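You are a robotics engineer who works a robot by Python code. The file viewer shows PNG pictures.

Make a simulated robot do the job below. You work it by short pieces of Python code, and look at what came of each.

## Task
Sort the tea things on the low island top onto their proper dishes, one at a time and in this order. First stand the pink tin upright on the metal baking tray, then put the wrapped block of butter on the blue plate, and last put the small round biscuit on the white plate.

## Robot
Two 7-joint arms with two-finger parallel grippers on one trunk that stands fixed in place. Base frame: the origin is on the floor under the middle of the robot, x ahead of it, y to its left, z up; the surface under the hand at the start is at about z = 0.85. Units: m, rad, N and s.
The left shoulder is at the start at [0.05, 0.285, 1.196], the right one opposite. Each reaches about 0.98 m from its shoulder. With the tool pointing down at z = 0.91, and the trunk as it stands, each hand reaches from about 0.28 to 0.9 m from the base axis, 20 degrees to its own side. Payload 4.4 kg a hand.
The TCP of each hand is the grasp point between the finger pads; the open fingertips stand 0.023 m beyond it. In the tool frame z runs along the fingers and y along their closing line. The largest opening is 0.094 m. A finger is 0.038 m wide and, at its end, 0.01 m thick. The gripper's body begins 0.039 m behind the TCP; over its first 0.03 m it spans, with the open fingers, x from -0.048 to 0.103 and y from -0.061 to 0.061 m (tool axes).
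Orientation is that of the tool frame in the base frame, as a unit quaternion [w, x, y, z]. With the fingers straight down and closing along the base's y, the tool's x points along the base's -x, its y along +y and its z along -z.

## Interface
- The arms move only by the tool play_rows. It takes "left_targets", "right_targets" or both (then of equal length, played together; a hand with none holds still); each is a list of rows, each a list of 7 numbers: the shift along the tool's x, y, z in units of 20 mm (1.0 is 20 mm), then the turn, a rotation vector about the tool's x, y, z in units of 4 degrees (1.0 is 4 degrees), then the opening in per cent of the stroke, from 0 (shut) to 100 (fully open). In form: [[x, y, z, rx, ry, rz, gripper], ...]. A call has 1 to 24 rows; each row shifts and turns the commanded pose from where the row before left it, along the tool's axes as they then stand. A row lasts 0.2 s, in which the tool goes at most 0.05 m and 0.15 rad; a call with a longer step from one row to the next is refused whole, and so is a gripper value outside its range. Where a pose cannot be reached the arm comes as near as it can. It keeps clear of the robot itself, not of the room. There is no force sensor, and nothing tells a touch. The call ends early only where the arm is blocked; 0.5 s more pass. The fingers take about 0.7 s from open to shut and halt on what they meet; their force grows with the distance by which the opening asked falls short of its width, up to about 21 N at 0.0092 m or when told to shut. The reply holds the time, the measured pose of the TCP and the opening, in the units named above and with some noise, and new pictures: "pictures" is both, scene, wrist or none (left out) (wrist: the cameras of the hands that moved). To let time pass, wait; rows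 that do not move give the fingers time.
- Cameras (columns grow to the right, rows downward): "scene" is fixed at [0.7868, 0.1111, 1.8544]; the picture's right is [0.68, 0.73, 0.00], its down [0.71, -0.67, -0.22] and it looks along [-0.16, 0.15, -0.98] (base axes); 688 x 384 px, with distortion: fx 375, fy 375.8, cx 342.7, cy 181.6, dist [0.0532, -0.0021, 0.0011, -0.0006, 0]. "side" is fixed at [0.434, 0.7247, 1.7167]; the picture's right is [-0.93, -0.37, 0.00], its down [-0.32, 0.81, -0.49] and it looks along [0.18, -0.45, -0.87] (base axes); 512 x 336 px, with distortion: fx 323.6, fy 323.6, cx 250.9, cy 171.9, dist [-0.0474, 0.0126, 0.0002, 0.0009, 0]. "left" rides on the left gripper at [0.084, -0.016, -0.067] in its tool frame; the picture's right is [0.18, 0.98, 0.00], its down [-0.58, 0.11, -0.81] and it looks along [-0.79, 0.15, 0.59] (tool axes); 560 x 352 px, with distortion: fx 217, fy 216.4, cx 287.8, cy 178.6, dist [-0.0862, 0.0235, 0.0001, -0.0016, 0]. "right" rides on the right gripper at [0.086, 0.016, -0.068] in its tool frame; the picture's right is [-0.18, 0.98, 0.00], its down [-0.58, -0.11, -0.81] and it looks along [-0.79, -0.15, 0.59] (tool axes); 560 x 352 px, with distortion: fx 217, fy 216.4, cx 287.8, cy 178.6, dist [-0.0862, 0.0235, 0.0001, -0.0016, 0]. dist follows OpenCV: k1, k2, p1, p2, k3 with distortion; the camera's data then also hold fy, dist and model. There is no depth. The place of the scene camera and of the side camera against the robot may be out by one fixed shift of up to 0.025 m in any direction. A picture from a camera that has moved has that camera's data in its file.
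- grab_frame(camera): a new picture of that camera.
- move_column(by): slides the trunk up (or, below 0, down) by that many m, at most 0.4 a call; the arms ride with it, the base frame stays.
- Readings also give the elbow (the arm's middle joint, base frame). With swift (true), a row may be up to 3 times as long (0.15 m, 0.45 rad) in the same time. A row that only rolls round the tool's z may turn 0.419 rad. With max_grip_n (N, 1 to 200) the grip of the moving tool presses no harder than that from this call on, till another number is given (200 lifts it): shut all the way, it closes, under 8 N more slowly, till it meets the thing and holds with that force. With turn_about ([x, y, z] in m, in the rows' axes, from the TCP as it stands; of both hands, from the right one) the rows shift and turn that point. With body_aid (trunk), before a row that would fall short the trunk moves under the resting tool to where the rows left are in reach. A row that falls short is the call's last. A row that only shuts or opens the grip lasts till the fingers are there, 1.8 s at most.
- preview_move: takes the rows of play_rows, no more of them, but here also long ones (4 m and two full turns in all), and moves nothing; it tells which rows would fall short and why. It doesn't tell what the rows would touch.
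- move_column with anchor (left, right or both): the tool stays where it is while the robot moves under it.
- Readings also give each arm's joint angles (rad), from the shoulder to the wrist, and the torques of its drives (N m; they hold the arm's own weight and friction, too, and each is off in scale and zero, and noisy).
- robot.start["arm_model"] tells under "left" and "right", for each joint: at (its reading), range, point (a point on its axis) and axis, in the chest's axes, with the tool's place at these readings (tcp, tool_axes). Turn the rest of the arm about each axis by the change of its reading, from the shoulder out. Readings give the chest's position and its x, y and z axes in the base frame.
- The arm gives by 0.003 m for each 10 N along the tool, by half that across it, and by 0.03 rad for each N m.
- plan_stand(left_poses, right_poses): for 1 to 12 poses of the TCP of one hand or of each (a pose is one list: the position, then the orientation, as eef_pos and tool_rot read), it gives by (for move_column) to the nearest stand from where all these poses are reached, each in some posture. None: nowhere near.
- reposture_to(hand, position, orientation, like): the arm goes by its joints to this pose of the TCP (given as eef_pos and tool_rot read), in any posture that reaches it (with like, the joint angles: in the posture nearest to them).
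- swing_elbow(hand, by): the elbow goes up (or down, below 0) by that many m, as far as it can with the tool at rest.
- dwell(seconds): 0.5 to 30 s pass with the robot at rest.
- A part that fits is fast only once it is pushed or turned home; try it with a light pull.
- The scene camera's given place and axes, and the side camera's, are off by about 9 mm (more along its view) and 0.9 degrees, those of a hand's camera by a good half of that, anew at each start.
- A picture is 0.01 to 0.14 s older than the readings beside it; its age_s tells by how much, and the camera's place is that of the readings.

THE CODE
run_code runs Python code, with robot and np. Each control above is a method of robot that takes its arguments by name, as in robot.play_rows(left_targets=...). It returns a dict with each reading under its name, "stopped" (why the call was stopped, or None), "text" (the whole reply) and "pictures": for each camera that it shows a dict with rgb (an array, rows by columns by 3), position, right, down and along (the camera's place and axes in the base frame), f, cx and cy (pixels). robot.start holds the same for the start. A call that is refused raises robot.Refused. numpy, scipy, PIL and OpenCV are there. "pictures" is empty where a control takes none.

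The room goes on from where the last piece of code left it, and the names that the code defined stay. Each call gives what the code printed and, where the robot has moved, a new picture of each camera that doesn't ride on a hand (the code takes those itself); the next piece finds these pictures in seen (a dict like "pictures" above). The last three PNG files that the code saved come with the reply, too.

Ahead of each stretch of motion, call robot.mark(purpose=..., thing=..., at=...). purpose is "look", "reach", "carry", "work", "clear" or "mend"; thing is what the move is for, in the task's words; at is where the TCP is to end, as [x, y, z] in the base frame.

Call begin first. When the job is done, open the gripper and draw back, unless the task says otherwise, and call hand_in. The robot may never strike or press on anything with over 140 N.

Request:
begin()

```text
The code runs in /workdir/runs/start0.
clock: 0.0
left_eef_pos: [0.344, 0.4703, 1.1188]
left_tool_rot: [0.001, 0.0, 1.0, 0.0]
left_opening: 0.0938
left_joint angles: [-0.168, 1.379, 0.543, 2.335, 1.693, -1.969, 0.721]
left_joint torques: [6.0, 18.32, 8.07, -0.75, -0.04, 0.11, 0.07]
left_elbow: [0.057, 0.6999, 1.1221]
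right_eef_pos: [0.5776, 0.0434, 1.1142]
right_tool_rot: [-0.001, 0.0, 1.0, 0.0]
right_opening: 0.094
right_joint angles: [1.511, 0.148, -1.3, 1.503, -1.649, 1.827, -1.805]
right_joint torques: [29.03, 0.47, 9.62, 2.08, -0.05, -0.26, 0.44]
right_elbow: [0.4686, -0.3283, 1.1795]
trunk travel left (down, up): [-0.275, 0.288]
chest position: [0.0006, -0.0003, 1.1958]
chest axes: [[1.0, 0.0, 0.0], [0.0, 1.0, 0.0], [0.0, 0.0, 1.0]]
at 0 s; pictures: scene, side
```

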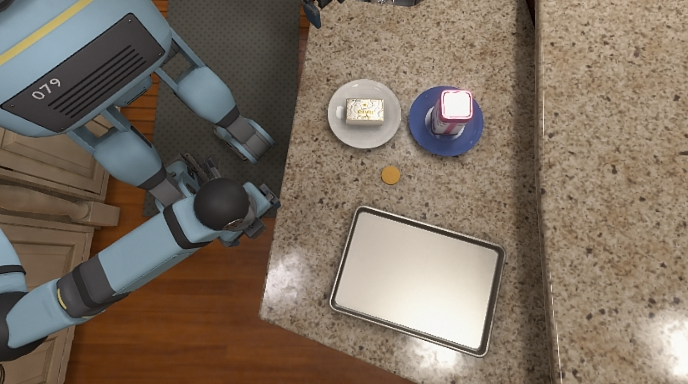

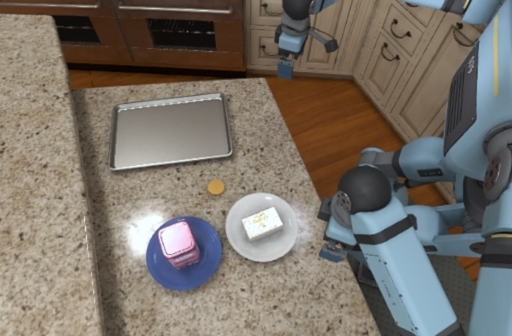

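```python
import cv2, json
from PIL import Image
print(robot.start.keys())
for k,v in robot.start['pictures'].items():
    print(k, {kk:(vv if kk!='rgb' else vv.shape) for kk,vv in v.items()})
print(robot.start['arm_model'])
P0={}
for c in ['scene','side','left','right']:
    r=robot.grab_frame(camera=c)
    P0[c]=r['pictures'][c]
    print(c,{kk:(vv if kk!='rgb' else vv.shape) for kk,vv in P0[c].items()})
def sv(img,name,box=None,s=1):
    im=Image.fromarray(img)
    if box: im=im.crop(box)
    im=im.resize((int(im.width*s),int(im.height*s)),Image.BICUBIC)
    im.save(name)
sv(P0['scene']['rgb'],'a.png',(300,50,540,370),4)
sv(P0['side']['rgb'],'b.png',(90,70,330,310),5)
Image.fromarray(np.vstack([P0['left']['rgb'],P0['right']['rgb']])).resize((1120,1408),Image.BICUBIC).save('c.png')
```

```text
dict_keys(['stopped', 'text', 'clock', 'left_eef_pos', 'left_tool_rot', 'left_opening', 'left_joint angles', 'left_joint torques', 'left_elbow', 'right_eef_pos', 'right_tool_rot', 'right_opening', 'right_joint angles', 'right_joint torques', 'right_elbow', 'trunk travel left (down, up)', 'chest position', 'chest axes', 'pictures', 'arm_model'])
scene {'position': array([0.7868, 0.1111, 1.8544]), 'right': array([0.6843, 0.7292, 0.    ]), 'down': array([ 0.7119, -0.6681, -0.2165]), 'along': array([-0.1578,  0.1481, -0.9763]), 'f': 375.0, 'cx': 342.7, 'cy': 181.6, 'fy': 375.8, 'dist': array([ 0.0532, -0.0021,  0.0011, -0.0006,  0.    ]), 'model': 'radial', 'age_s': 0.051, 'rgb': (384, 688, 3)}
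right {'position': array([0.4913, 0.0606, 1.1836]), 'right': array([0.183 , 0.9831, 0.0014]), 'down': array([ 0.5812, -0.1094,  0.8064]), 'along': array([ 0.7929, -0.1468, -0.5914]), 'f': 217.0, 'cx': 287.8, 'cy': 178.6, 'fy': 216.4, 'dist': array([-0.0862,  0.0235,  0.0001, -0.0016,  0.    ]), 'model': 'radial', 'age_s': 0.047, 'rgb': (352, 560, 3)}
left {'position': array([0.2605, 0.4564, 1.1859]), 'right': array([-1.842e-01,  9.829e-01, -3.000e-04]), 'down': array([0.5812, 0.1092, 0.8064]), 'along': array([ 0.7927,  0.1483, -0.5913]), 'f': 217.0, 'cx': 287.8, 'cy': 178.6, 'fy': 216.4, 'dist': array([-0.0862,  0.0235,  0.0001, -0.0016,  0.    ]), 'model': 'radial', 'age_s': 0.021, 'rgb': (352, 560, 3)}
side {'position': array([0.434 , 0.7247, 1.7167]), 'right': array([-0.9296, -0.3686,  0.    ]), 'down': array([-0.3216,  0.8109, -0.4889]), 'along': array([ 0.1802, -0.4544, -0.8724]), 'f': 323.6, 'cx': 250.9, 'cy': 171.9, 'fy': 323.6, 'dist': array([-0.0474,  0.0126,  0.0002,  0.0009,  0.    ]), 'model': 'radial', 'age_s': 0.047, 'rgb': (336, 512, 3)}
{'left': {'at': [-0.16755, 1.37916, 0.54297, 2.33595, 1.69314, -1.96891, 0.72117], 'range': [[-1.15192, 2.96706], [-0.40143, 2.56563], [-2.56563, 2.56563], [0.03491, 2.51327], [-2.86234, 2.86234], [-2.00713, 2.00713], [-3.00197, 3.00197]], 'point': [[0.05, 0.2094, 0.0], [0.05, 0.285, 0.0], [0.046, 0.4087, -0.0237], [0.0552, 0.6993, -0.0717], [0.1562, 0.6368, -0.0198], [0.3444, 0.4712, 0.0857], [0.3444, 0.4712, 0.0307]], 'axis': [[0.0, -1.0, 0.0], [0.986, 0.0, -0.1667], [0.0318, -0.9817, 0.1878], [0.3693, -0.1631, -0.9149], [-0.6919, 0.609, -0.3879], [-0.6609, -0.7505, 0.0004], [0.0, 0.0004, 1.0]], 'slides': [False, False, False, False, False, False, False], 'tcp': [0.3444, 0.4711, -0.0763], 'tool_axes': [[-1.0, 0.0008, 0.0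], [0.0008, 1.0, -0.0004], [0.0, -0.0004, -1.0]]}, 'right': {'at': [1.51163, 0.14765, -1.30044, 1.50238, -1.64951, 1.82719, -1.80519], 'range': [[-1.15192, 2.96706], [-0.40143, 2.56563], [-2.56563, 2.56563], [0.03491, 2.51327], [-2.86234, 2.86234], [-2.00713, 2.00713], [-3.00197, 3.00197]], 'point': [[0.05, -0.2094, 0.0], [0.05, -0.285, 0.0], [0.1744, -0.3035, -0.0074], [0.4678, -0.3277, -0.0194], [0.5161, -0.2115, 0.0115], [0.5772, 0.0444, 0.0805], [0.5772, 0.0444, 0.0255]], 'axis': [[0.0, -1.0, 0.0], [-0.0592, 0.0, -0.9982], [0.9874, -0.1471, -0.0586], [0.0178, -0.2642, 0.9643], [0.2246, 0.9409, 0.2536], [-0.9727, 0.2322, 0.0], [0.0, 0.0, -1.0]], 'slides': [False, False, False, False, False, False, False], 'tcp': [0.5772, 0.0444, -0.0815], 'tool_axes': [[-1.0, -0.0001, 0.0], [-0.0001, 1.0, 0.0], [0.0, 0.0, -1.0]]}}
scene {'position': array([0.7868, 0.1111, 1.8544]), 'right': array([0.6843, 0.7292, 0.    ]), 'down': array([ 0.7119, -0.6681, -0.2165]), 'along': array([-0.1578,  0.1481, -0.9763]), 'f': 375.0, 'cx': 342.7, 'cy': 181.6, 'fy': 375.8, 'dist': array([ 0.0532, -0.0021,  0.0011, -0.0006,  0.    ]), 'model': 'radial', 'age_s': 0.051, 'rgb': (384, 688, 3)}
side {'position': array([0.434 , 0.7247, 1.7167]), 'right': array([-0.9296, -0.3686,  0.    ]), 'down': array([-0.3216,  0.8109, -0.4889]), 'along': array([ 0.1802, -0.4544, -0.8724]), 'f': 323.6, 'cx': 250.9, 'cy': 171.9, 'fy': 323.6, 'dist': array([-0.0474,  0.0126,  0.0002,  0.0009,  0.    ]), 'model': 'radial', 'age_s': 0.047, 'rgb': (336, 512, 3)}
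left {'position': array([0.2605, 0.4564, 1.1859]), 'right': array([-1.842e-01,  9.829e-01, -3.000e-04]), 'down': array([0.5812, 0.1092, 0.8064]), 'along': array([ 0.7927,  0.1483, -0.5913]), 'f': 217.0, 'cx': 287.8, 'cy': 178.6, 'fy': 216.4, 'dist': array([-0.0862,  0.0235,  0.0001, -0.0016,  0.    ]), 'model': 'radial', 'age_s': 0.021, 'rgb': (352, 560, 3)}
right {'position': array([0.4913, 0.0606, 1.1836]), 'right': array([0.183 , 0.9831, 0.0014]), 'down': array([ 0.5812, -0.1094,  0.8064]), 'along': array([ 0.7929, -0.1468, -0.5914]), 'f': 217.0, 'cx': 287.8, 'cy': 178.6, 'fy': 216.4, 'dist': array([-0.0862,  0.0235,  0.0001, -0.0016,  0.    ]), 'model': 'radial', 'age_s': 0.047, 'rgb': (352, 560, 3)}
at 0 s; pictures: a.png, b.png, c.png
```

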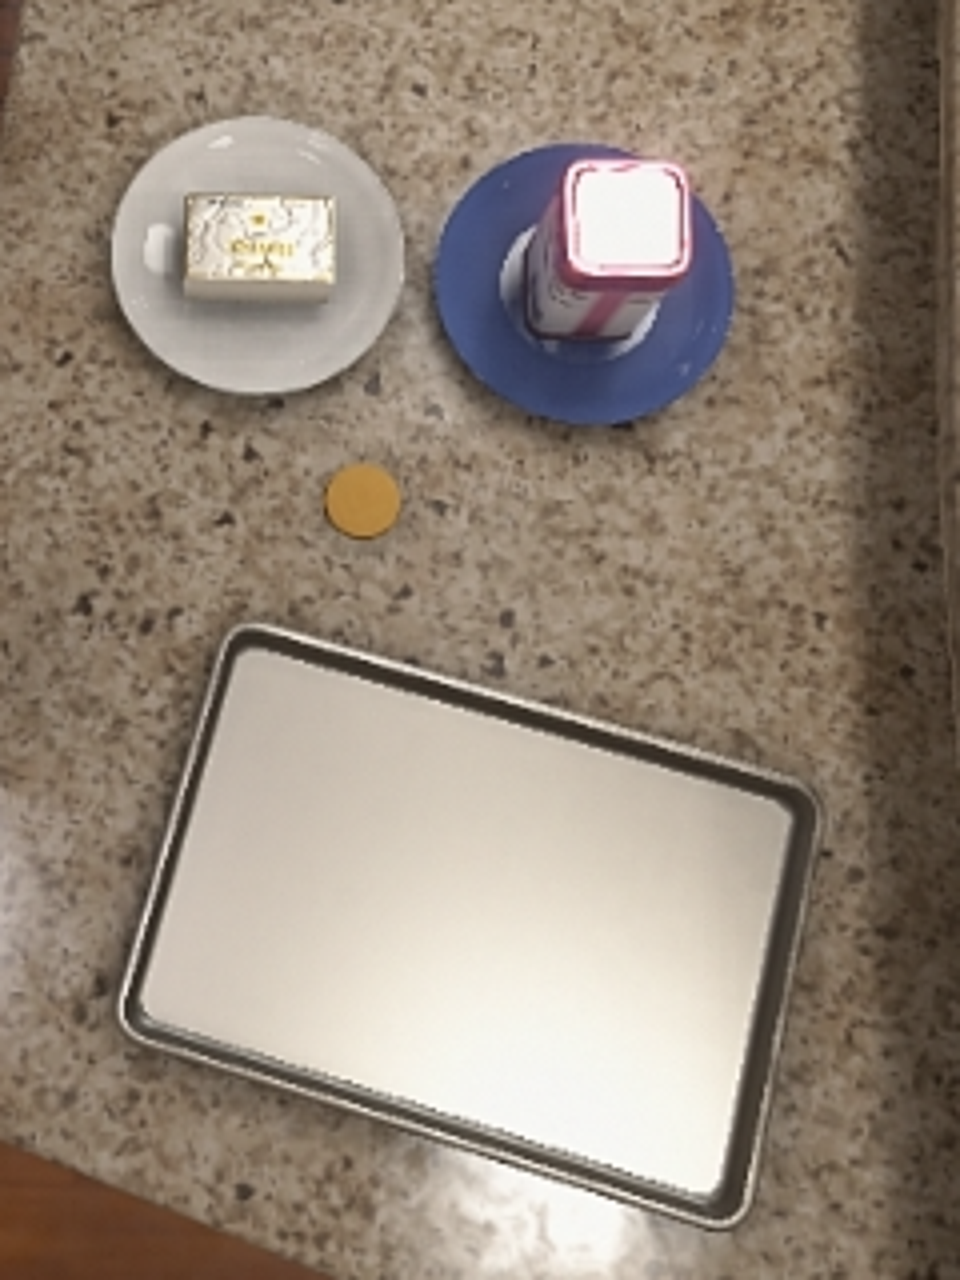

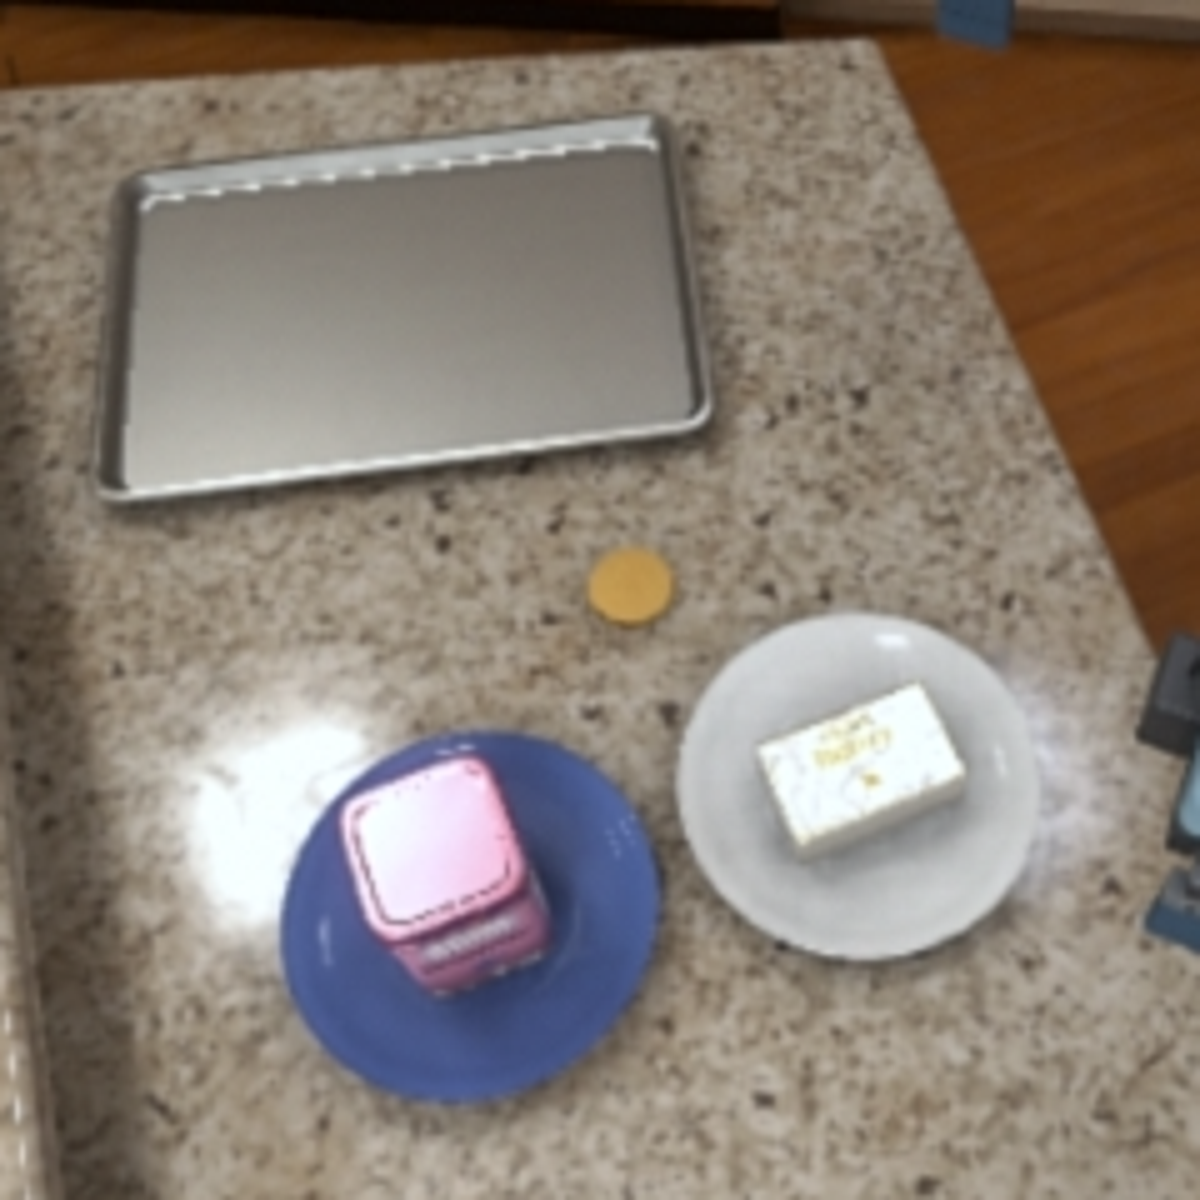

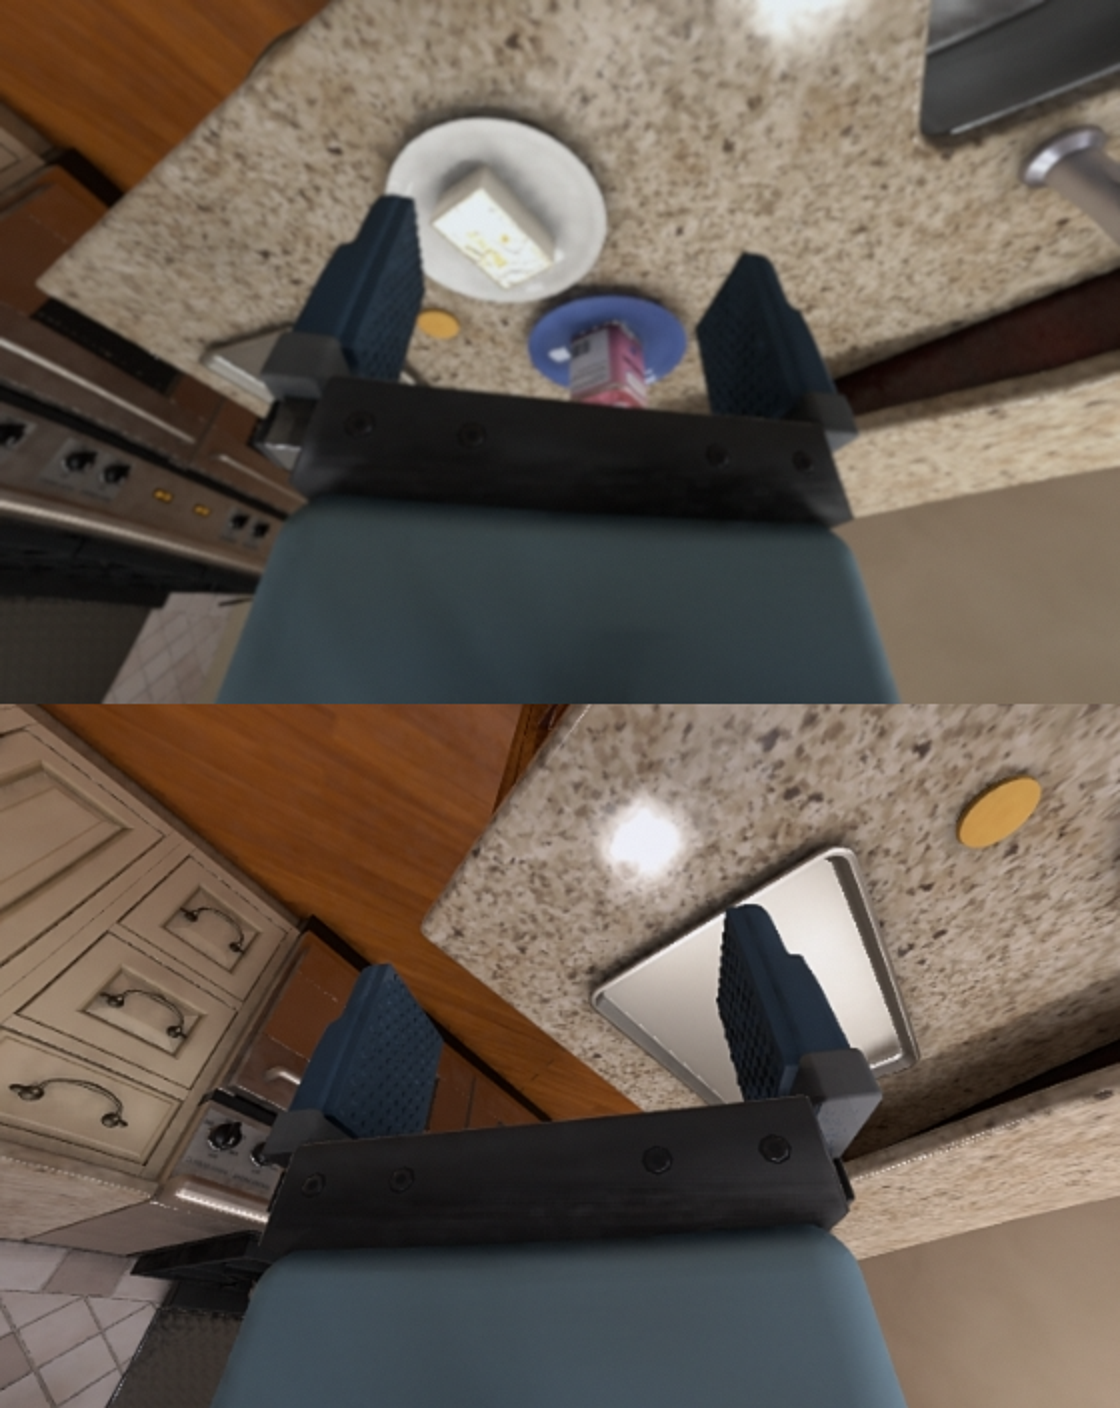

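```python
from scipy.spatial.transform import Rotation as Rot
from scipy.optimize import least_squares
np.set_printoptions(precision=4,suppress=True)
def Kmat(c): return np.array([[c['f'],0,c['cx']],[0,c.get('fy',c['f']),c['cy']],[0,0,1.]])
def Rc(c): return np.array([c['right'],c['down'],c['along']]).T
def ray(c,u,v):
    p=cv2.undistortPointsIter(np.array([[[u,v]]],float),Kmat(c),np.array(c['dist'],float),None,None,(3,100,1e-9))[0,0]
    d=Rc(c)@np.array([p[0],p[1],1.]); return np.array(c['position']),d/np.linalg.norm(d)
def onz(c,u,v,z):
    o,d=ray(c,u,v); return o+d*(z-o[2])/d[2]
def proj(c,P):
    P=np.atleast_2d(P).astype(float); q=(P-c['position'])@Rc(c)
    return cv2.projectPoints(q,np.zeros(3),np.zeros(3),Kmat(c),np.array(c['dist'],float))[0][:,0]
def tri(obs):
    A=np.zeros((3,3));b=np.zeros(3);rs=[]
    for c,u,v in obs:
        o,d=ray(c,u,v);M=np.eye(3)-np.outer(d,d);A+=M;b+=M@o;rs.append((o,M))
    p=np.linalg.solve(A,b); return p,[round(float(np.linalg.norm(M@(p-o))),4) for o,M in rs]
def blob(img,box,fn):
    x0,y0,x1,y1=box; s=img[y0:y1,x0:x1].astype(float); m=fn(s[...,0],s[...,1],s[...,2]).astype(np.uint8)
    n,l,st,ce=cv2.connectedComponentsWithStats(m); i=1+np.argmax(st[1:,4]); return ce[i]+[x0,y0],st[i]
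fb=lambda r,g,b:(r-b>75)&(r>150)
bs={}
for c,box in dict(scene=(375,160,408,190),side=(200,172,232,202),left=(200,148,240,176),right=(470,30,530,80)).items():
    bs[c]=blob(P0[c]['rgb'],box,fb); print(c,bs[c],onz(P0[c],*bs[c][0],0.855))
print(tri([(P0[c],*bs[c][0]) for c in ['scene','side']]))
print(tri([(P0[c],*bs[c][0]) for c in ['left','right']]))
print(tri([(P0[c],*bs[c][0]) for c in bs]))
def A(x,y): return (P0['scene'],300+x/4-.5,50+y/4-.5)
def B(x,y): return (P0['side'],90+x/5-.5,70+y/5-.5)
def Lc(x,y): return (P0['left'],x/2-.5,y/2-.5)
def Rr(x,y): return (P0['right'],x/2-.5,(y-704)/2-.5)
print('tin top',tri([A(627,217),B(433,842)]))
print('butter top',tri([A(261,237),B(860,764)]),tri([A(261,237),B(860,764),Lc(494,230)]))
for a,b in [((187,195),(965,770)),((335,197),(800,845)),((335,280),(757,747)),((187,279),(919,685))]:
    print(' butter corner',tri([A(*a),B(*b)]))
print('white',tri([A(258,255),B(859,786)]))
print('blue',tri([A(585,284),B(470,917)]))
for a,b in [((237,626),(712,425)),((822,797),(100,500)),((740,1228),(125,177)),((120,1030),(665,115))]:
    print(' tray corner',tri([A(*a),B(*b)]))
print('counter corner',tri([(P0['scene'],260,317),B(876,38)]),tri([Lc(38,286),Rr(421,931)]))
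sv(P0['scene']['rgb'],'a.png',(400,70,500,170),10)
sv(P0['side']['rgb'],'b.png',(135,205,235,305),10)
sv(P0['left']['rgb'],'c.png',(180,45,360,215),6)
```

```text
scene (array([390.3516, 174.5117]), array([  7,   6,  18,  18, 256], dtype=int32)) [0.7001 0.3715 0.855 ]
side (array([215.6393, 186.7432]), array([  8,   8,  16,  14, 183], dtype=int32)) [0.6909 0.3617 0.855 ]
left (array([218.6818, 162.0808]), array([  9,   8,  20,  13, 198], dtype=int32)) [0.6693 0.3675 0.855 ]
right (array([499.7806,  54.1342]), array([ 10,   7,  40,  35, 857], dtype=int32)) [0.6787 0.3514 0.855 ]
(array([0.695 , 0.3669, 0.8603]), [0.0064, 0.0064])
(array([0.6866, 0.3637, 0.841 ]), [0.0, 0.0])
(array([0.6926, 0.3651, 0.8415]), [0.0115, 0.0085, 0.0047, 0.0054])
tin top (array([0.6887, 0.5765, 0.9876]), [0.0078, 0.0078])
butter top (array([0.523 , 0.4352, 0.9033]), [0.0042, 0.0042]) (array([0.5168, 0.4329, 0.8772]), [0.013, 0.0099, 0.0116])
 butter corner (array([0.4689, 0.4189, 0.9074]), [0.003, 0.003])
 butter corner (array([0.5367, 0.4898, 0.9073]), [0.0053, 0.0053])
 butter corner (array([0.5785, 0.4482, 0.906 ]), [0.0059, 0.0059])
 butter corner (array([0.5095, 0.3793, 0.8993]), [0.0041, 0.0041])
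white (array([0.5224, 0.4356, 0.8707]), [0.0041, 0.0041])
blue (array([0.6905, 0.5817, 0.8729]), [0.0081, 0.0081])
 tray corner (array([0.697 , 0.2443, 0.8568]), [0.0078, 0.0078])
 tray corner (array([1.0297, 0.4372, 0.864 ]), [0.0132, 0.0132])
 tray corner (array([1.1638, 0.2094, 0.8611]), [0.0131, 0.0131])
 tray corner (array([0.8326, 0.0133, 0.852 ]), [0.007, 0.007])
counter corner (array([ 0.7276, -0.1357,  0.8273]), [0.008, 0.008]) (array([ 0.7349, -0.148 ,  0.8109]), [0.0012, 0.0012])
at 0 s; pictures: a.png, b.png, c.png
```

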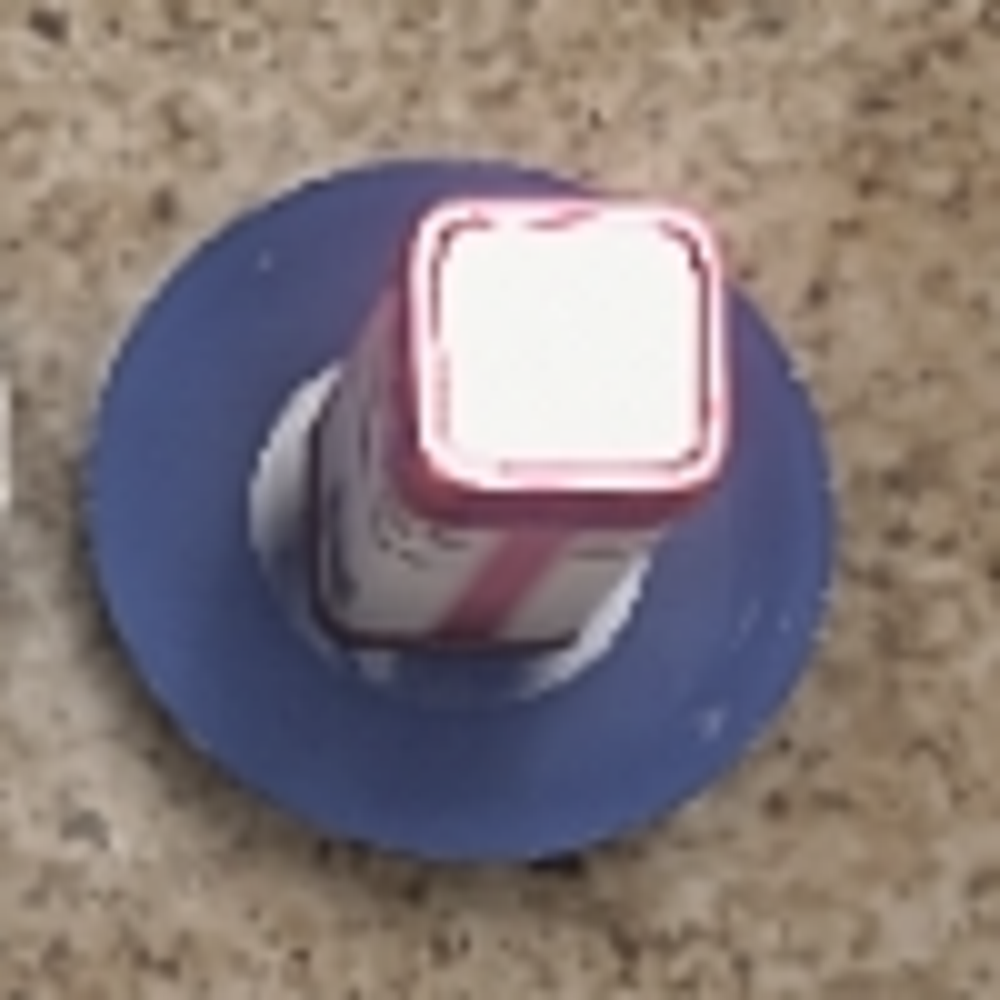

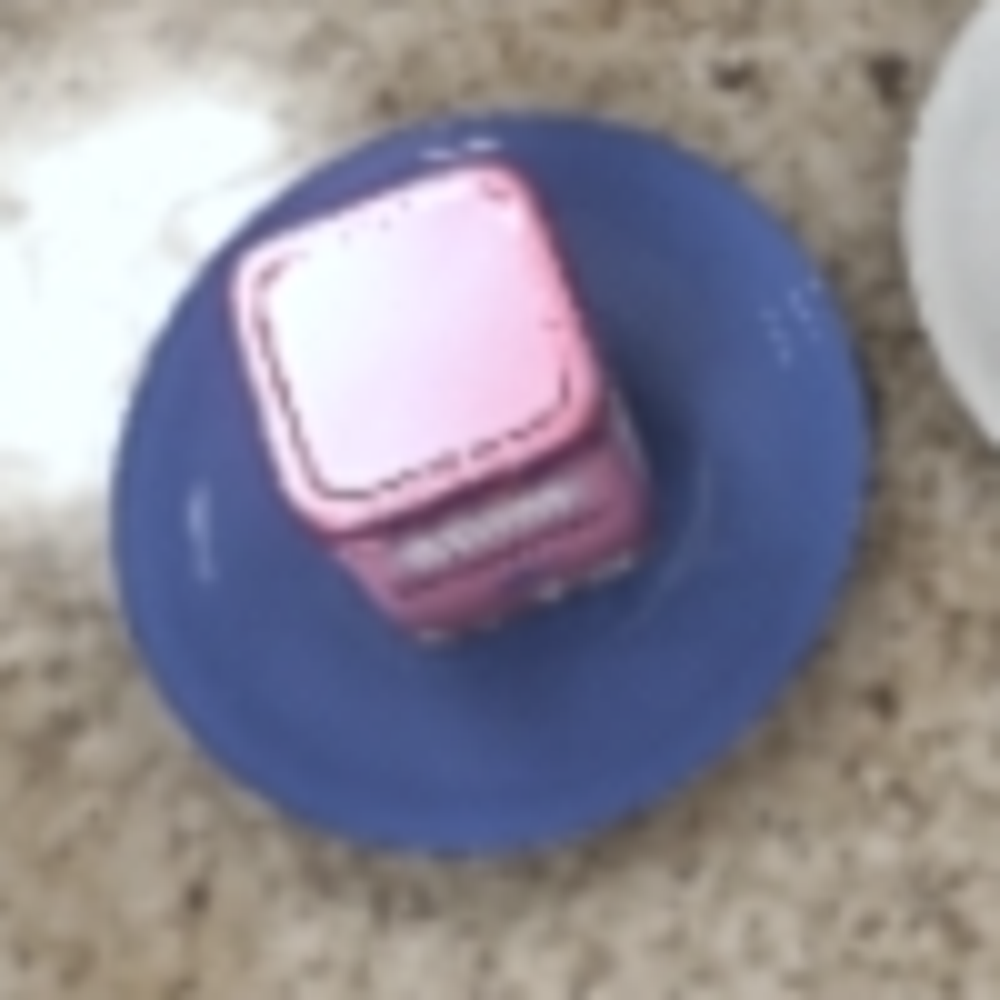

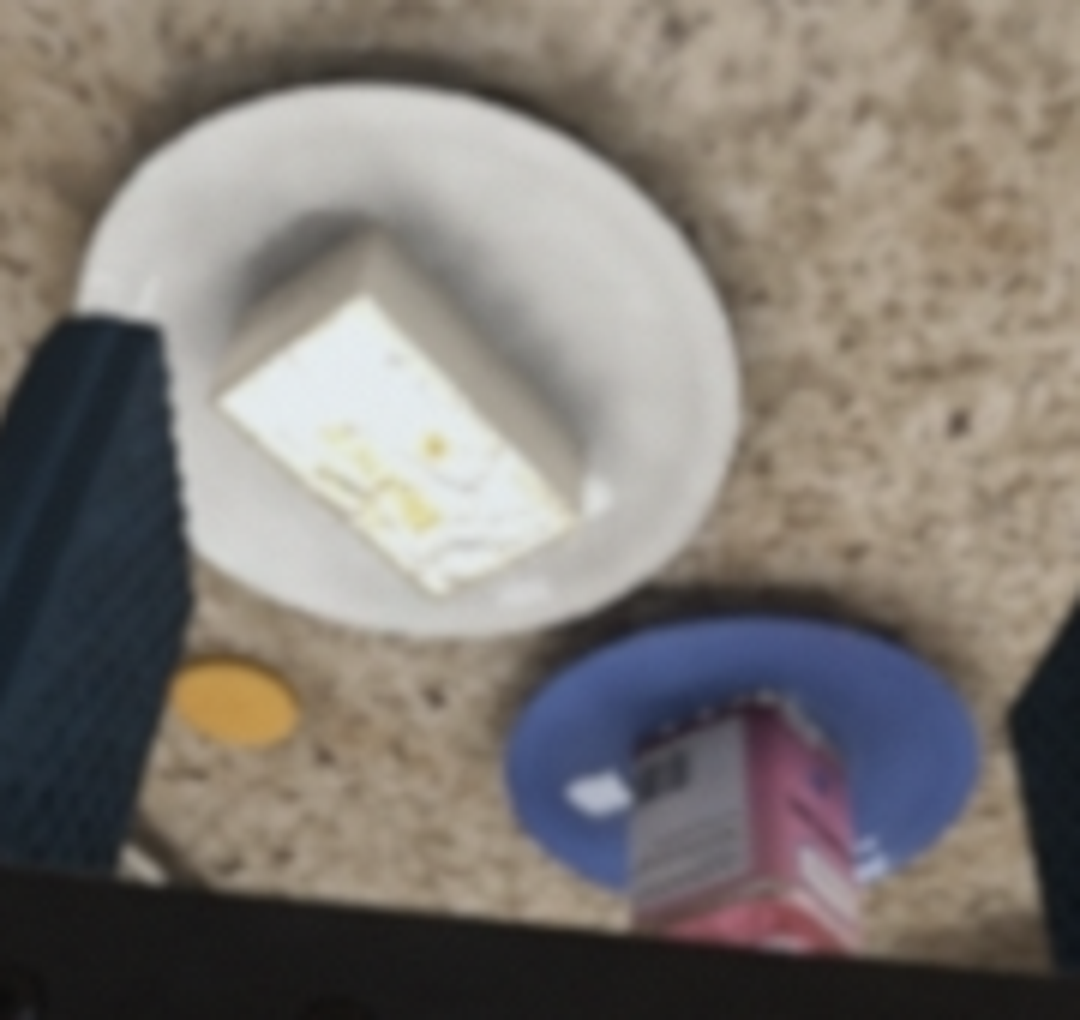

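```python
def ortho(c,z,x0=0.25,x1=1.25,y0=-0.2,y1=0.95,res=0.002):
    xs=np.arange(x0,x1,res);ys=np.arange(y0,y1,res)
    X,Y=np.meshgrid(xs,ys); P=np.stack([X.ravel(),Y.ravel(),np.full(X.size,z)],1)
    q=(P-c['position'])@Rc(c); 
    xn=q[:,0]/q[:,2];yn=q[:,1]/q[:,2];r2=xn**2+yn**2;k1,k2,p1,p2,k3=c['dist']
    f=1+k1*r2+k2*r2**2
    u=(xn*f+2*p1*xn*yn+p2*(r2+2*xn**2))*c['f']+c['cx']; v=(yn*f+p1*(r2+2*yn**2)+2*p2*xn*yn)*c['fy']+c['cy']
    u[q[:,2]<0.01]=-100
    return cv2.remap(c['rgb'],u.reshape(X.shape).astype(np.float32),v.reshape(X.shape).astype(np.float32),cv2.INTER_CUBIC)
O={k:ortho(P0[k],0.84) for k in P0}
Image.fromarray(np.vstack([np.hstack([O['scene'],O['side']]),np.hstack([O['left'],O['right']])])).save('a.png')
def hp(im):
    g=cv2.cvtColor(im,cv2.COLOR_RGB2GRAY).astype(np.float32); return cv2.GaussianBlur(g,(0,0),1.0)-cv2.GaussianBlur(g,(0,0),5)
def match(Oa,Ob,step=16,h=14,s=22,thr=0.6):
    a=hp(Oa);b=hp(Ob);out=[]
    for j in range(h+s,a.shape[0]-h-s,step):
        for i in range(h+s,a.shape[1]-h-s,step):
            t=a[j-h:j+h+1,i-h:i+h+1]
            if t.std()<2 or (Oa[j-h:j+h+1,i-h:i+h+1].sum(2)==0).any(): continue
            m=cv2.matchTemplate(b[j-h-s:j+h+s+1,i-h-s:i+h+s+1],t,cv2.TM_CCOEFF_NORMED)
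            _,mx,_,(x,y)=cv2.minMaxLoc(m)
            if mx<thr or x in(0,2*s) or y in (0,2*s): continue
            m2=m.copy(); m2[max(0,y-3):y+4,max(0,x-3):x+4]=-1
            if m2.max()>0.72*mx: continue
            dx=0.5*(m[y,x-1]-m[y,x+1])/(m[y,x-1]-2*mx+m[y,x+1]); dy=0.5*(m[y-1,x]-m[y+1,x])/(m[y-1,x]-2*mx+m[y+1,x])
            out.append((i,j,i+x-s+dx,j+y-s+dy,mx))
    return np.array(out)
M={}
for a,b in [('scene','side'),('scene','left'),('scene','right'),('side','left'),('side','right')]:
    M[a,b]=match(O[a],O[b]); m=M[a,b]; print(a,b,len(m), np.median(m[:,2:4]-m[:,:2],0)*0.002 if len(m) else None)
```

```text
scene side 219 [-0.0065 -0.018 ]
scene left 127 [-0.0087 -0.0128]
scene right 128 [-0.018  -0.0126]
side left 112 [-0.0109  0.0106]
side right 109 [-0.0073 -0.0009]
at 0 s; pictures: a.png
```

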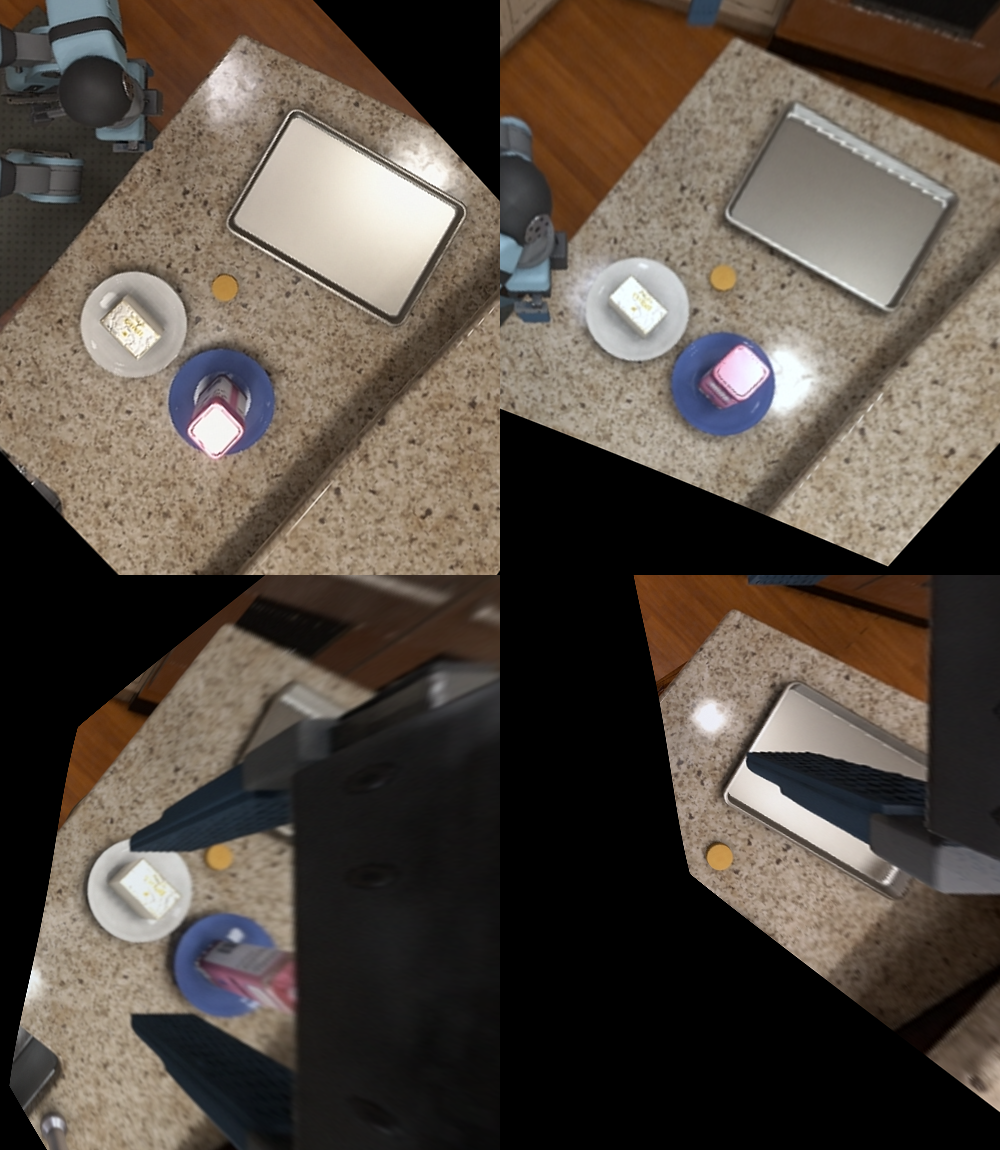

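```python
def und(c,uv):
    p=cv2.undistortPointsIter(np.array(uv,float).reshape(-1,1,2),Kmat(c),np.array(c['dist'],float),None,None,(3,100,1e-9))[:,0]
    return np.c_[p,np.ones(len(p))]
def corr(c,p):
    # p: shift(3) and rotvec(3), both in camera axes
    R=Rc(c); R2=R@Rot.from_rotvec(p[3:6]).as_matrix(); d=dict(c)
    d['position']=c['position']+R@p[:3]; d['right'],d['down'],d['along']=R2.T; return d
def o2w(ij,z): return np.c_[0.25+ij[:,0]*0.002,-0.2+ij[:,1]*0.002,np.full(len(ij),z)]
pairs=[]
for (a,b),m in M.items():
    pairs.append((a,b,und(P0[a],proj(P0[a],o2w(m[:,:2],0.84))),und(P0[b],proj(P0[b],o2w(m[:,2:4],0.84)))))
names=['scene','side','left','right']
def cams(x):
    C={n:corr(P0[n],x[6*i:6*i+6]) for i,n in enumerate(names)}
    for n in ['scene','side']: C[n]['position']=C[n]['position']+x[24:27]
    return C
def hit(c,n,z):
    d=n@Rc(c).T; return c['position']+d*((z-c['position'][2])/d[:,2])[:,None]
def res(x):
    C=cams(x);r=[]
    for a,b,na,nb in pairs:
        e=(hit(C[a],na,x[27])-hit(C[b],nb,x[27]))[:,:2]/0.001
        n=np.linalg.norm(e,axis=1,keepdims=True); r.append((e*np.sqrt(np.log1p(n**2))/(n+1e-9)).ravel())
    s=np.r_[[.005,.005,.008,.009,.009,.009]*2,[.003,.003,.004,.005,.005,.005]*2,[.012]*3]
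    r.append(x[:27]/s); r.append([(x[27]-0.85)/0.02]); return np.concatenate(r)
x=np.zeros(28);x[27]=0.84
S=least_squares(res,x,x_scale=0.01); x=S.x; print(x[:24].reshape(4,6),x[24:]); 
cov=np.linalg.inv(S.jac.T@S.jac); print('sd z',np.sqrt(cov[27,27]))
C0=cams(x); zc=x[27]; xb=x.copy()
for a,b,na,nb in pairs:
    e=np.linalg.norm(hit(C0[a],na,zc)-hit(C0[b],nb,zc),axis=1); print(a,b,np.percentile(e,[50,75,90]))
def A(x,y): return (C0['scene'],300+x/4-.5,50+y/4-.5)
def B(x,y): return (C0['side'],90+x/5-.5,70+y/5-.5)
def A2(x,y): return (C0['scene'],400+x/10-.5,70+y/10-.5)
def B2(x,y): return (C0['side'],135+x/10-.5,205+y/10-.5)
def L2(x,y): return (C0['left'],180+x/6-.5,45+y/6-.5)
print('biscuit',tri([(C0[c],*bs[c][0]) for c in bs]))
print('tin top',tri([A2(569,345),B2(418,345)]))
for a,b,l in [((187,195),(965,770),(368,293)),((335,197),(800,845),(579,520)),((335,280),(757,747),(438,598)),((187,279),(919,685),(218,402))]:
    print(' butter corner',tri([A(*a),B(*b),L2(*l)]))
print('white',tri([A(258,255),B(859,786)]))
print('blue',tri([A(585,284),B(470,917)]))
for a,b in [((237,626),(712,425)),((822,797),(100,500)),((740,1228),(125,177)),((120,1030),(665,115))]:
    print(' tray corner',tri([A(*a),B(*b)]))
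```

```text
[[-0.0025  0.0014  0.0163  0.0007 -0.0084  0.0036]
 [-0.0011  0.0004 -0.0081  0.0132 -0.0002 -0.0019]
 [-0.0029  0.0017 -0.0055 -0.0025 -0.0028 -0.0079]
 [ 0.0032 -0.0008  0.0029  0.0044 -0.0014  0.0062]] [-0.0078  0.0021 -0.0227  0.8408]
sd z 0.003438859955932038
scene side [0.0003 0.0005 0.0009]
scene left [0.0004 0.0007 0.0018]
scene right [0.0004 0.0019 0.0481]
side left [0.0004 0.0007 0.0015]
side right [0.0004 0.0011 0.0336]
biscuit (array([0.6854, 0.3592, 0.8481]), [0.0005, 0.0005, 0.0005, 0.0011])
tin top (array([0.6807, 0.5699, 0.96  ]), [0.0008, 0.0008])
 butter corner (array([0.4611, 0.4117, 0.8856]), [0.0007, 0.0022, 0.0023])
 butter corner (array([0.5289, 0.4807, 0.8845]), [0.0014, 0.0001, 0.0013])
 butter corner (array([0.5706, 0.4394, 0.8854]), [0.0014, 0.0006, 0.001])
 butter corner (array([0.5029, 0.3716, 0.8841]), [0.0007, 0.0008, 0.0009])
white (array([0.515 , 0.4271, 0.8524]), [0.0003, 0.0003])
blue (array([0.6819, 0.5729, 0.8511]), [0.0005, 0.0005])
 tray corner (array([0.6875, 0.2388, 0.8499]), [0.002, 0.002])
 tray corner (array([1.0149, 0.4293, 0.8526]), [0.0019, 0.0019])
 tray corner (array([1.1416, 0.2069, 0.8608]), [0.001, 0.001])
 tray corner (array([0.8182, 0.0165, 0.8584]), [0.0006, 0.0006])
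at 0 s; pictures: none, as the robot has not moved
```

```python
def rimpts(c,cen,z,r0,fn,n=120,dr=0.012):
    img=cv2.GaussianBlur(c['rgb'].astype(np.float32),(0,0),0.5); g=fn(img[...,0],img[...,1],img[...,2]).astype(np.float32); out=[]
    for t in np.linspace(0,2*np.pi,n,endpoint=False):
        rr=np.linspace(r0-dr,r0+dr,49); P=np.c_[cen[0]+rr*np.cos(t),cen[1]+rr*np.sin(t),np.full(49,z)]
        uv=proj(c,P).astype(np.float32); s=cv2.remap(g,uv[:,0][None],uv[:,1][None],cv2.INTER_CUBIC)[0]
        d=-np.gradient(cv2.GaussianBlur(s[None],(0,0),2)[0]); k=np.argmax(d)
        if 3<k<45: out.append(uv[k])
    return np.array(out)
def fitcirc(obs,x0):
    ns=[(c,und(c,p)) for c,p in obs]
    f=lambda x:np.concatenate([np.linalg.norm(hit(c,n,x[2])[:,:2]-x[:2],axis=1)-x[3] for c,n in ns])
    s=least_squares(f,x0,loss='cauchy',f_scale=0.0007); return s.x,np.median(abs(s.fun))
for nm,cen,fn in [('blue',(0.682,0.573),lambda r,g,b:b-r),('white',(0.515,0.427),lambda r,g,b:b-0.75*r)]:
    obs=[(C0[k],rimpts(C0[k],cen,0.856,0.1,fn)) for k in ['scene','side','left']]
    print(nm,fitcirc(obs,[*cen,0.856,0.1]))
obs=[(C0[k],rimpts(C0[k],(0.6854,0.3592),0.846,0.025,lambda r,g,b:r-b,dr=0.008)) for k in names]
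print('biscuit',fitcirc(obs,[0.6854,0.3592,0.846,0.025]))
for nm,pts in [('scene',[A2(410,260),A2(420,430),A2(480,198),A2(660,198),A2(725,270),A2(729,430),A2(500,492),A2(660,492)]),('side',[B2(232,300),B2(280,480),B2(270,232),B2(460,166),B2(535,200),B2(600,370),B2(360,530),B2(560,452)])]:
    print(nm,[np.round(onz(*p,0.96)[:2],4).tolist() for p in pts])
res_=0.0005
ims=[ortho(C0[k],0.96,0.6007,0.7607,0.4899,0.6499,res_) for k in ['scene','side']]
Image.fromarray(np.hstack([i[:320,:320] for i in ims])).resize((1280,640),Image.BICUBIC).save('a.png')
# raised bar: match speckles for its height
for z in np.arange(0.95,1.15,0.01):
    a=hp(ortho(C0['scene'],z,0.9,1.05,0.62,0.72));b=hp(ortho(C0['side'],z,0.9,1.05,0.62,0.72)); print(round(z,2),round(float(np.corrcoef(a.ravel(),b.ravel())[0,1]),2),end='; ')
sv(P0['right']['rgb'],'b.png',(280,0,560,280),4)
```

```text
blue (array([0.6811, 0.5695, 0.8602, 0.0997]), np.float64(0.0004815106370679653))
white (array([0.5157, 0.4251, 0.861 , 0.1   ]), np.float64(0.00039646620059687054))
biscuit (array([0.6858, 0.3585, 0.8475, 0.0252]), np.float64(0.0006793130672248741))
scene [[0.6395, 0.5589], [0.6717, 0.5287], [0.64, 0.5829], [0.6702, 0.6142], [0.6939, 0.6116], [0.7227, 0.5819], [0.6959, 0.531], [0.7222, 0.5585]]
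side [[0.7267, 0.5765], [0.6945, 0.6105], [0.7267, 0.558], [0.6919, 0.5257], [0.6708, 0.5266], [0.6371, 0.5589], [0.6716, 0.6138], [0.6369, 0.58]]
0.95 -0.06; 0.96 0.97; 0.97 0.12; 0.98 0.02; 0.99 0.1; 1.0 0.04; 1.01 -0.05; 1.02 0.06; 1.03 -0.06; 1.04 -0.02; 1.05 0.02; 1.06 -0.02; 1.07 -0.01; 1.08 0.04; 1.09 0.03; 1.1 0.07; 1.11 0.01; 1.12 0.05; 1.13 0.01; 1.14 0.02;
at 0 s; pictures: a.png, b.png
```

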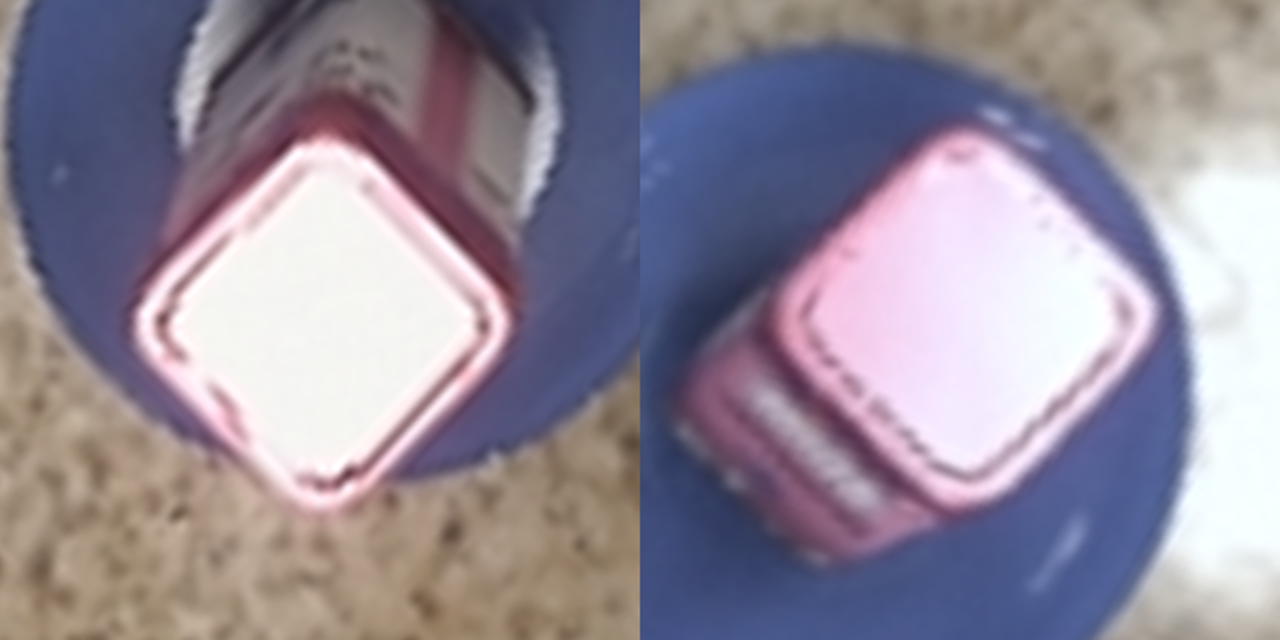

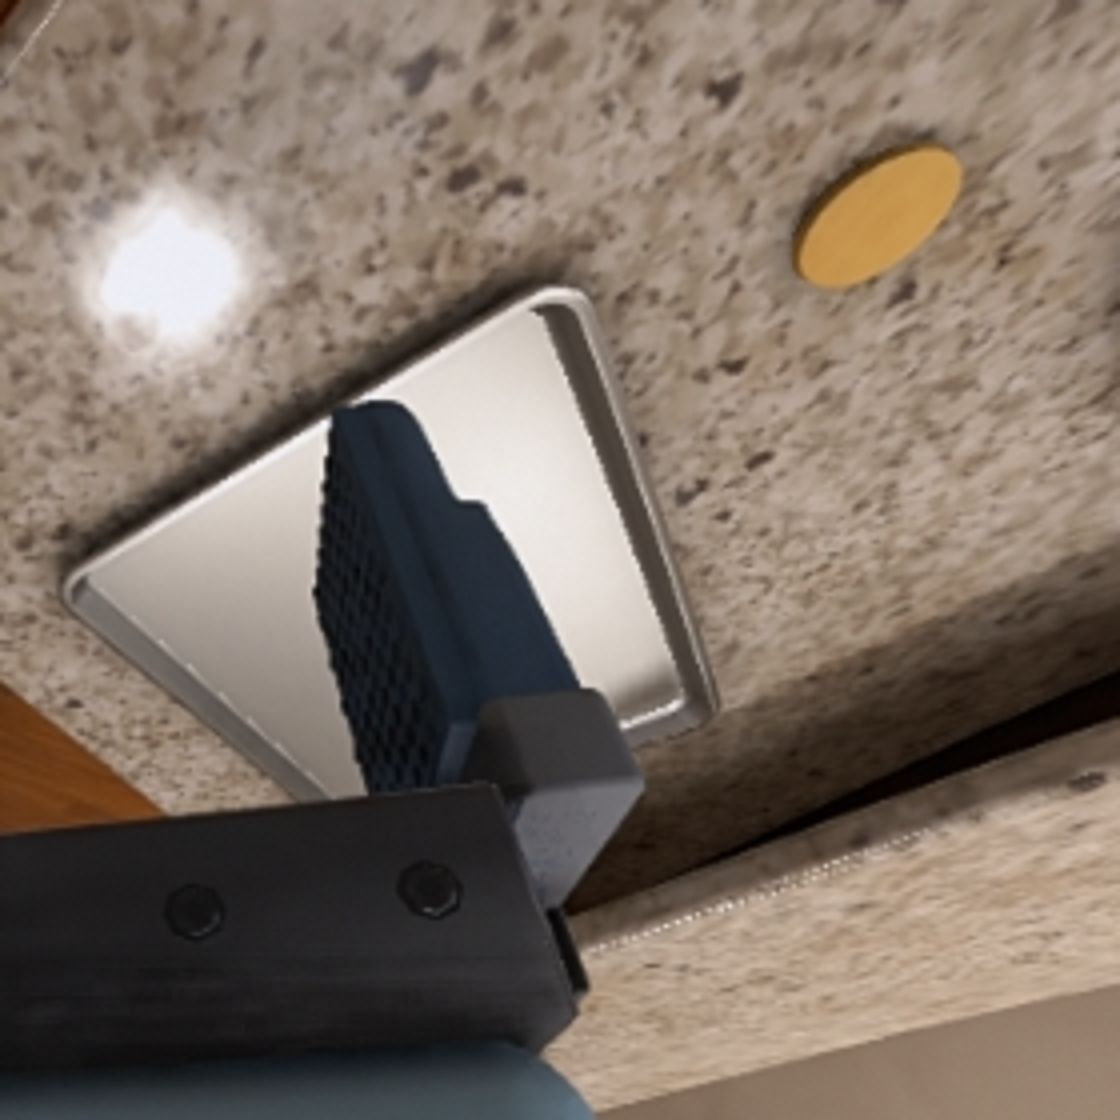

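```python
def Rdown(yaw,tilt=0): return Rot.from_euler('z',yaw,degrees=True)*Rot.from_euler('y',180+tilt,degrees=True)
def q2R(q): return Rot.from_quat([q[1],q[2],q[3],q[0]])
def R2q(R): q=R.as_quat(); return [q[3],q[0],q[1],q[2]]
cmd={'p':np.array(robot.start['left_eef_pos'],float),'R':q2R(robot.start['left_tool_rot']),'g':100.}
def mkrows(poses,c=None):
    c=c or cmd; p,R=c['p'],c['R'];rows=[]
    for p2,R2,g in poses:
        rows.append([*map(float,R.inv().apply(np.array(p2)-p)/0.02),*map(float,np.degrees((R.inv()*R2).as_rotvec())/4),float(g)]); p,R=np.array(p2),R2
    return rows
def path(wps,R1=None,g1=None,vmax=0.042,acc=0.014,dec=0.010,rad=0.04,rs=(0,1),gs=(0,1),c=None,wmax=0.12):
    c=c or cmd; pts=[c['p']]+[np.array(w,float) for w in wps]; R0=c['R']; R1=R1 if R1 is not None else R0; g0=c['g']; g1=g0 if g1 is None else g1
    cur=[pts[0]]
    for i in range(1,len(pts)-1):
        a,b,d=pts[i-1:i+2]; la=np.linalg.norm(b-a);ld=np.linalg.norm(d-b)
        ra=min(rad,la*(0.5 if i>1 else 0.7));rd=min(rad,ld*(0.5 if i<len(pts)-2 else 0.7)); s=b+(a-b)*ra/la;e=b+(d-b)*rd/ld
        cur+=[(1-t)**2*s+2*t*(1-t)*b+t*t*e for t in np.linspace(0,1,20)]
    cur=np.array(cur+[pts[-1]]); s=np.r_[0,np.cumsum(np.linalg.norm(np.diff(cur,axis=0),axis=1))];L=s[-1]
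    rv=(R0.inv()*R1).as_rotvec()
    for n in range(1,80):
        k=np.arange(n); st=np.minimum(np.minimum(acc*(k+0.6),dec*(n-k-0.5)),vmax)
        if st.sum()<L: continue
        u=np.cumsum(st)/st.sum(); sm=lambda t:0.5*t+0.5*t*t*(3-2*t)
        fr=sm(np.clip((u-rs[0])/(rs[1]-rs[0]),0,1))
        if np.max(np.diff(np.r_[0,fr]))*np.linalg.norm(rv)<=wmax: break
    fg=np.clip((u-gs[0])/(gs[1]-gs[0]),0,1)
    return [(np.array([np.interp(ui*L,s,cur[:,j]) for j in range(3)]),R0*Rot.from_rotvec(rv*f),g0+(g1-g0)*h) for ui,f,h in zip(u,fr,fg)]
def endc(poses): return {'p':np.array(poses[-1][0]),'R':poses[-1][1],'g':poses[-1][2]}
LOG=[]
def play(poses,**kw):
    assert len(poses)<=24,len(poses)
    r=robot.play_rows(left_targets=mkrows(poses),**kw); cmd.update(endc(poses)); LOG.append(r)
    Rm=q2R(r['left_tool_rot'])
    print('n',len(poses),'stopped',r['stopped'],'pos',r['left_eef_pos'],'err',np.array(r['left_eef_pos'])-cmd['p'],'roterr',np.degrees((Rm*cmd['R'].inv()).as_rotvec()).round(2),'open',r['left_opening'])
    print('  tq',r['left_joint torques'],'q',r['left_joint angles'],'elbow',r['left_elbow'],'chest',r['chest position'])
    return r
seq=[((0.681,0.570,1.02),Rdown(46),100),((0.681,0.570,0.933),Rdown(46),100),((0.681,0.570,1.0),Rdown(46),100),((0.828,0.195,1.0),Rdown(30),100),((0.828,0.195,0.93),Rdown(30),100),((0.828,0.195,1.02),Rdown(30),100),((0.516,0.426,0.96),Rdown(45),100),((0.516,0.426,0.875),Rdown(45),100),((0.516,0.426,0.94),Rdown(45),100),((0.681,0.57,0.94),Rdown(45),100),((0.681,0.57,0.875),Rdown(45),100),((0.681,0.57,0.95),Rdown(45),100),((0.686,0.359,0.93),Rdown(30),100),((0.686,0.359,0.865),Rdown(30),100),((0.686,0.359,0.93),Rdown(30),100),((0.516,0.426,0.875),Rdown(30),100)]
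print(robot.preview_move(left_targets=mkrows(seq))['text'])
print('bar edge',onz(C0['scene'],538,50,0.96),onz(C0['scene'],549,300,0.96))
```

```text
left hand would fall short: row 4, 5, 6, 7, 11, 13, 14, 15 (row 4: joint 1, 2 at its end (1 is at the shoulder); short by 0.236 m and 0.157 rad; another posture of the arm reaches the last pose; with body_aid the robot looks for a place from which the rows are in reach)
bar edge [0.7214 0.8171 0.96  ] [1.1223 0.381  0.96  ]
at 0 s; pictures: scene, side
```

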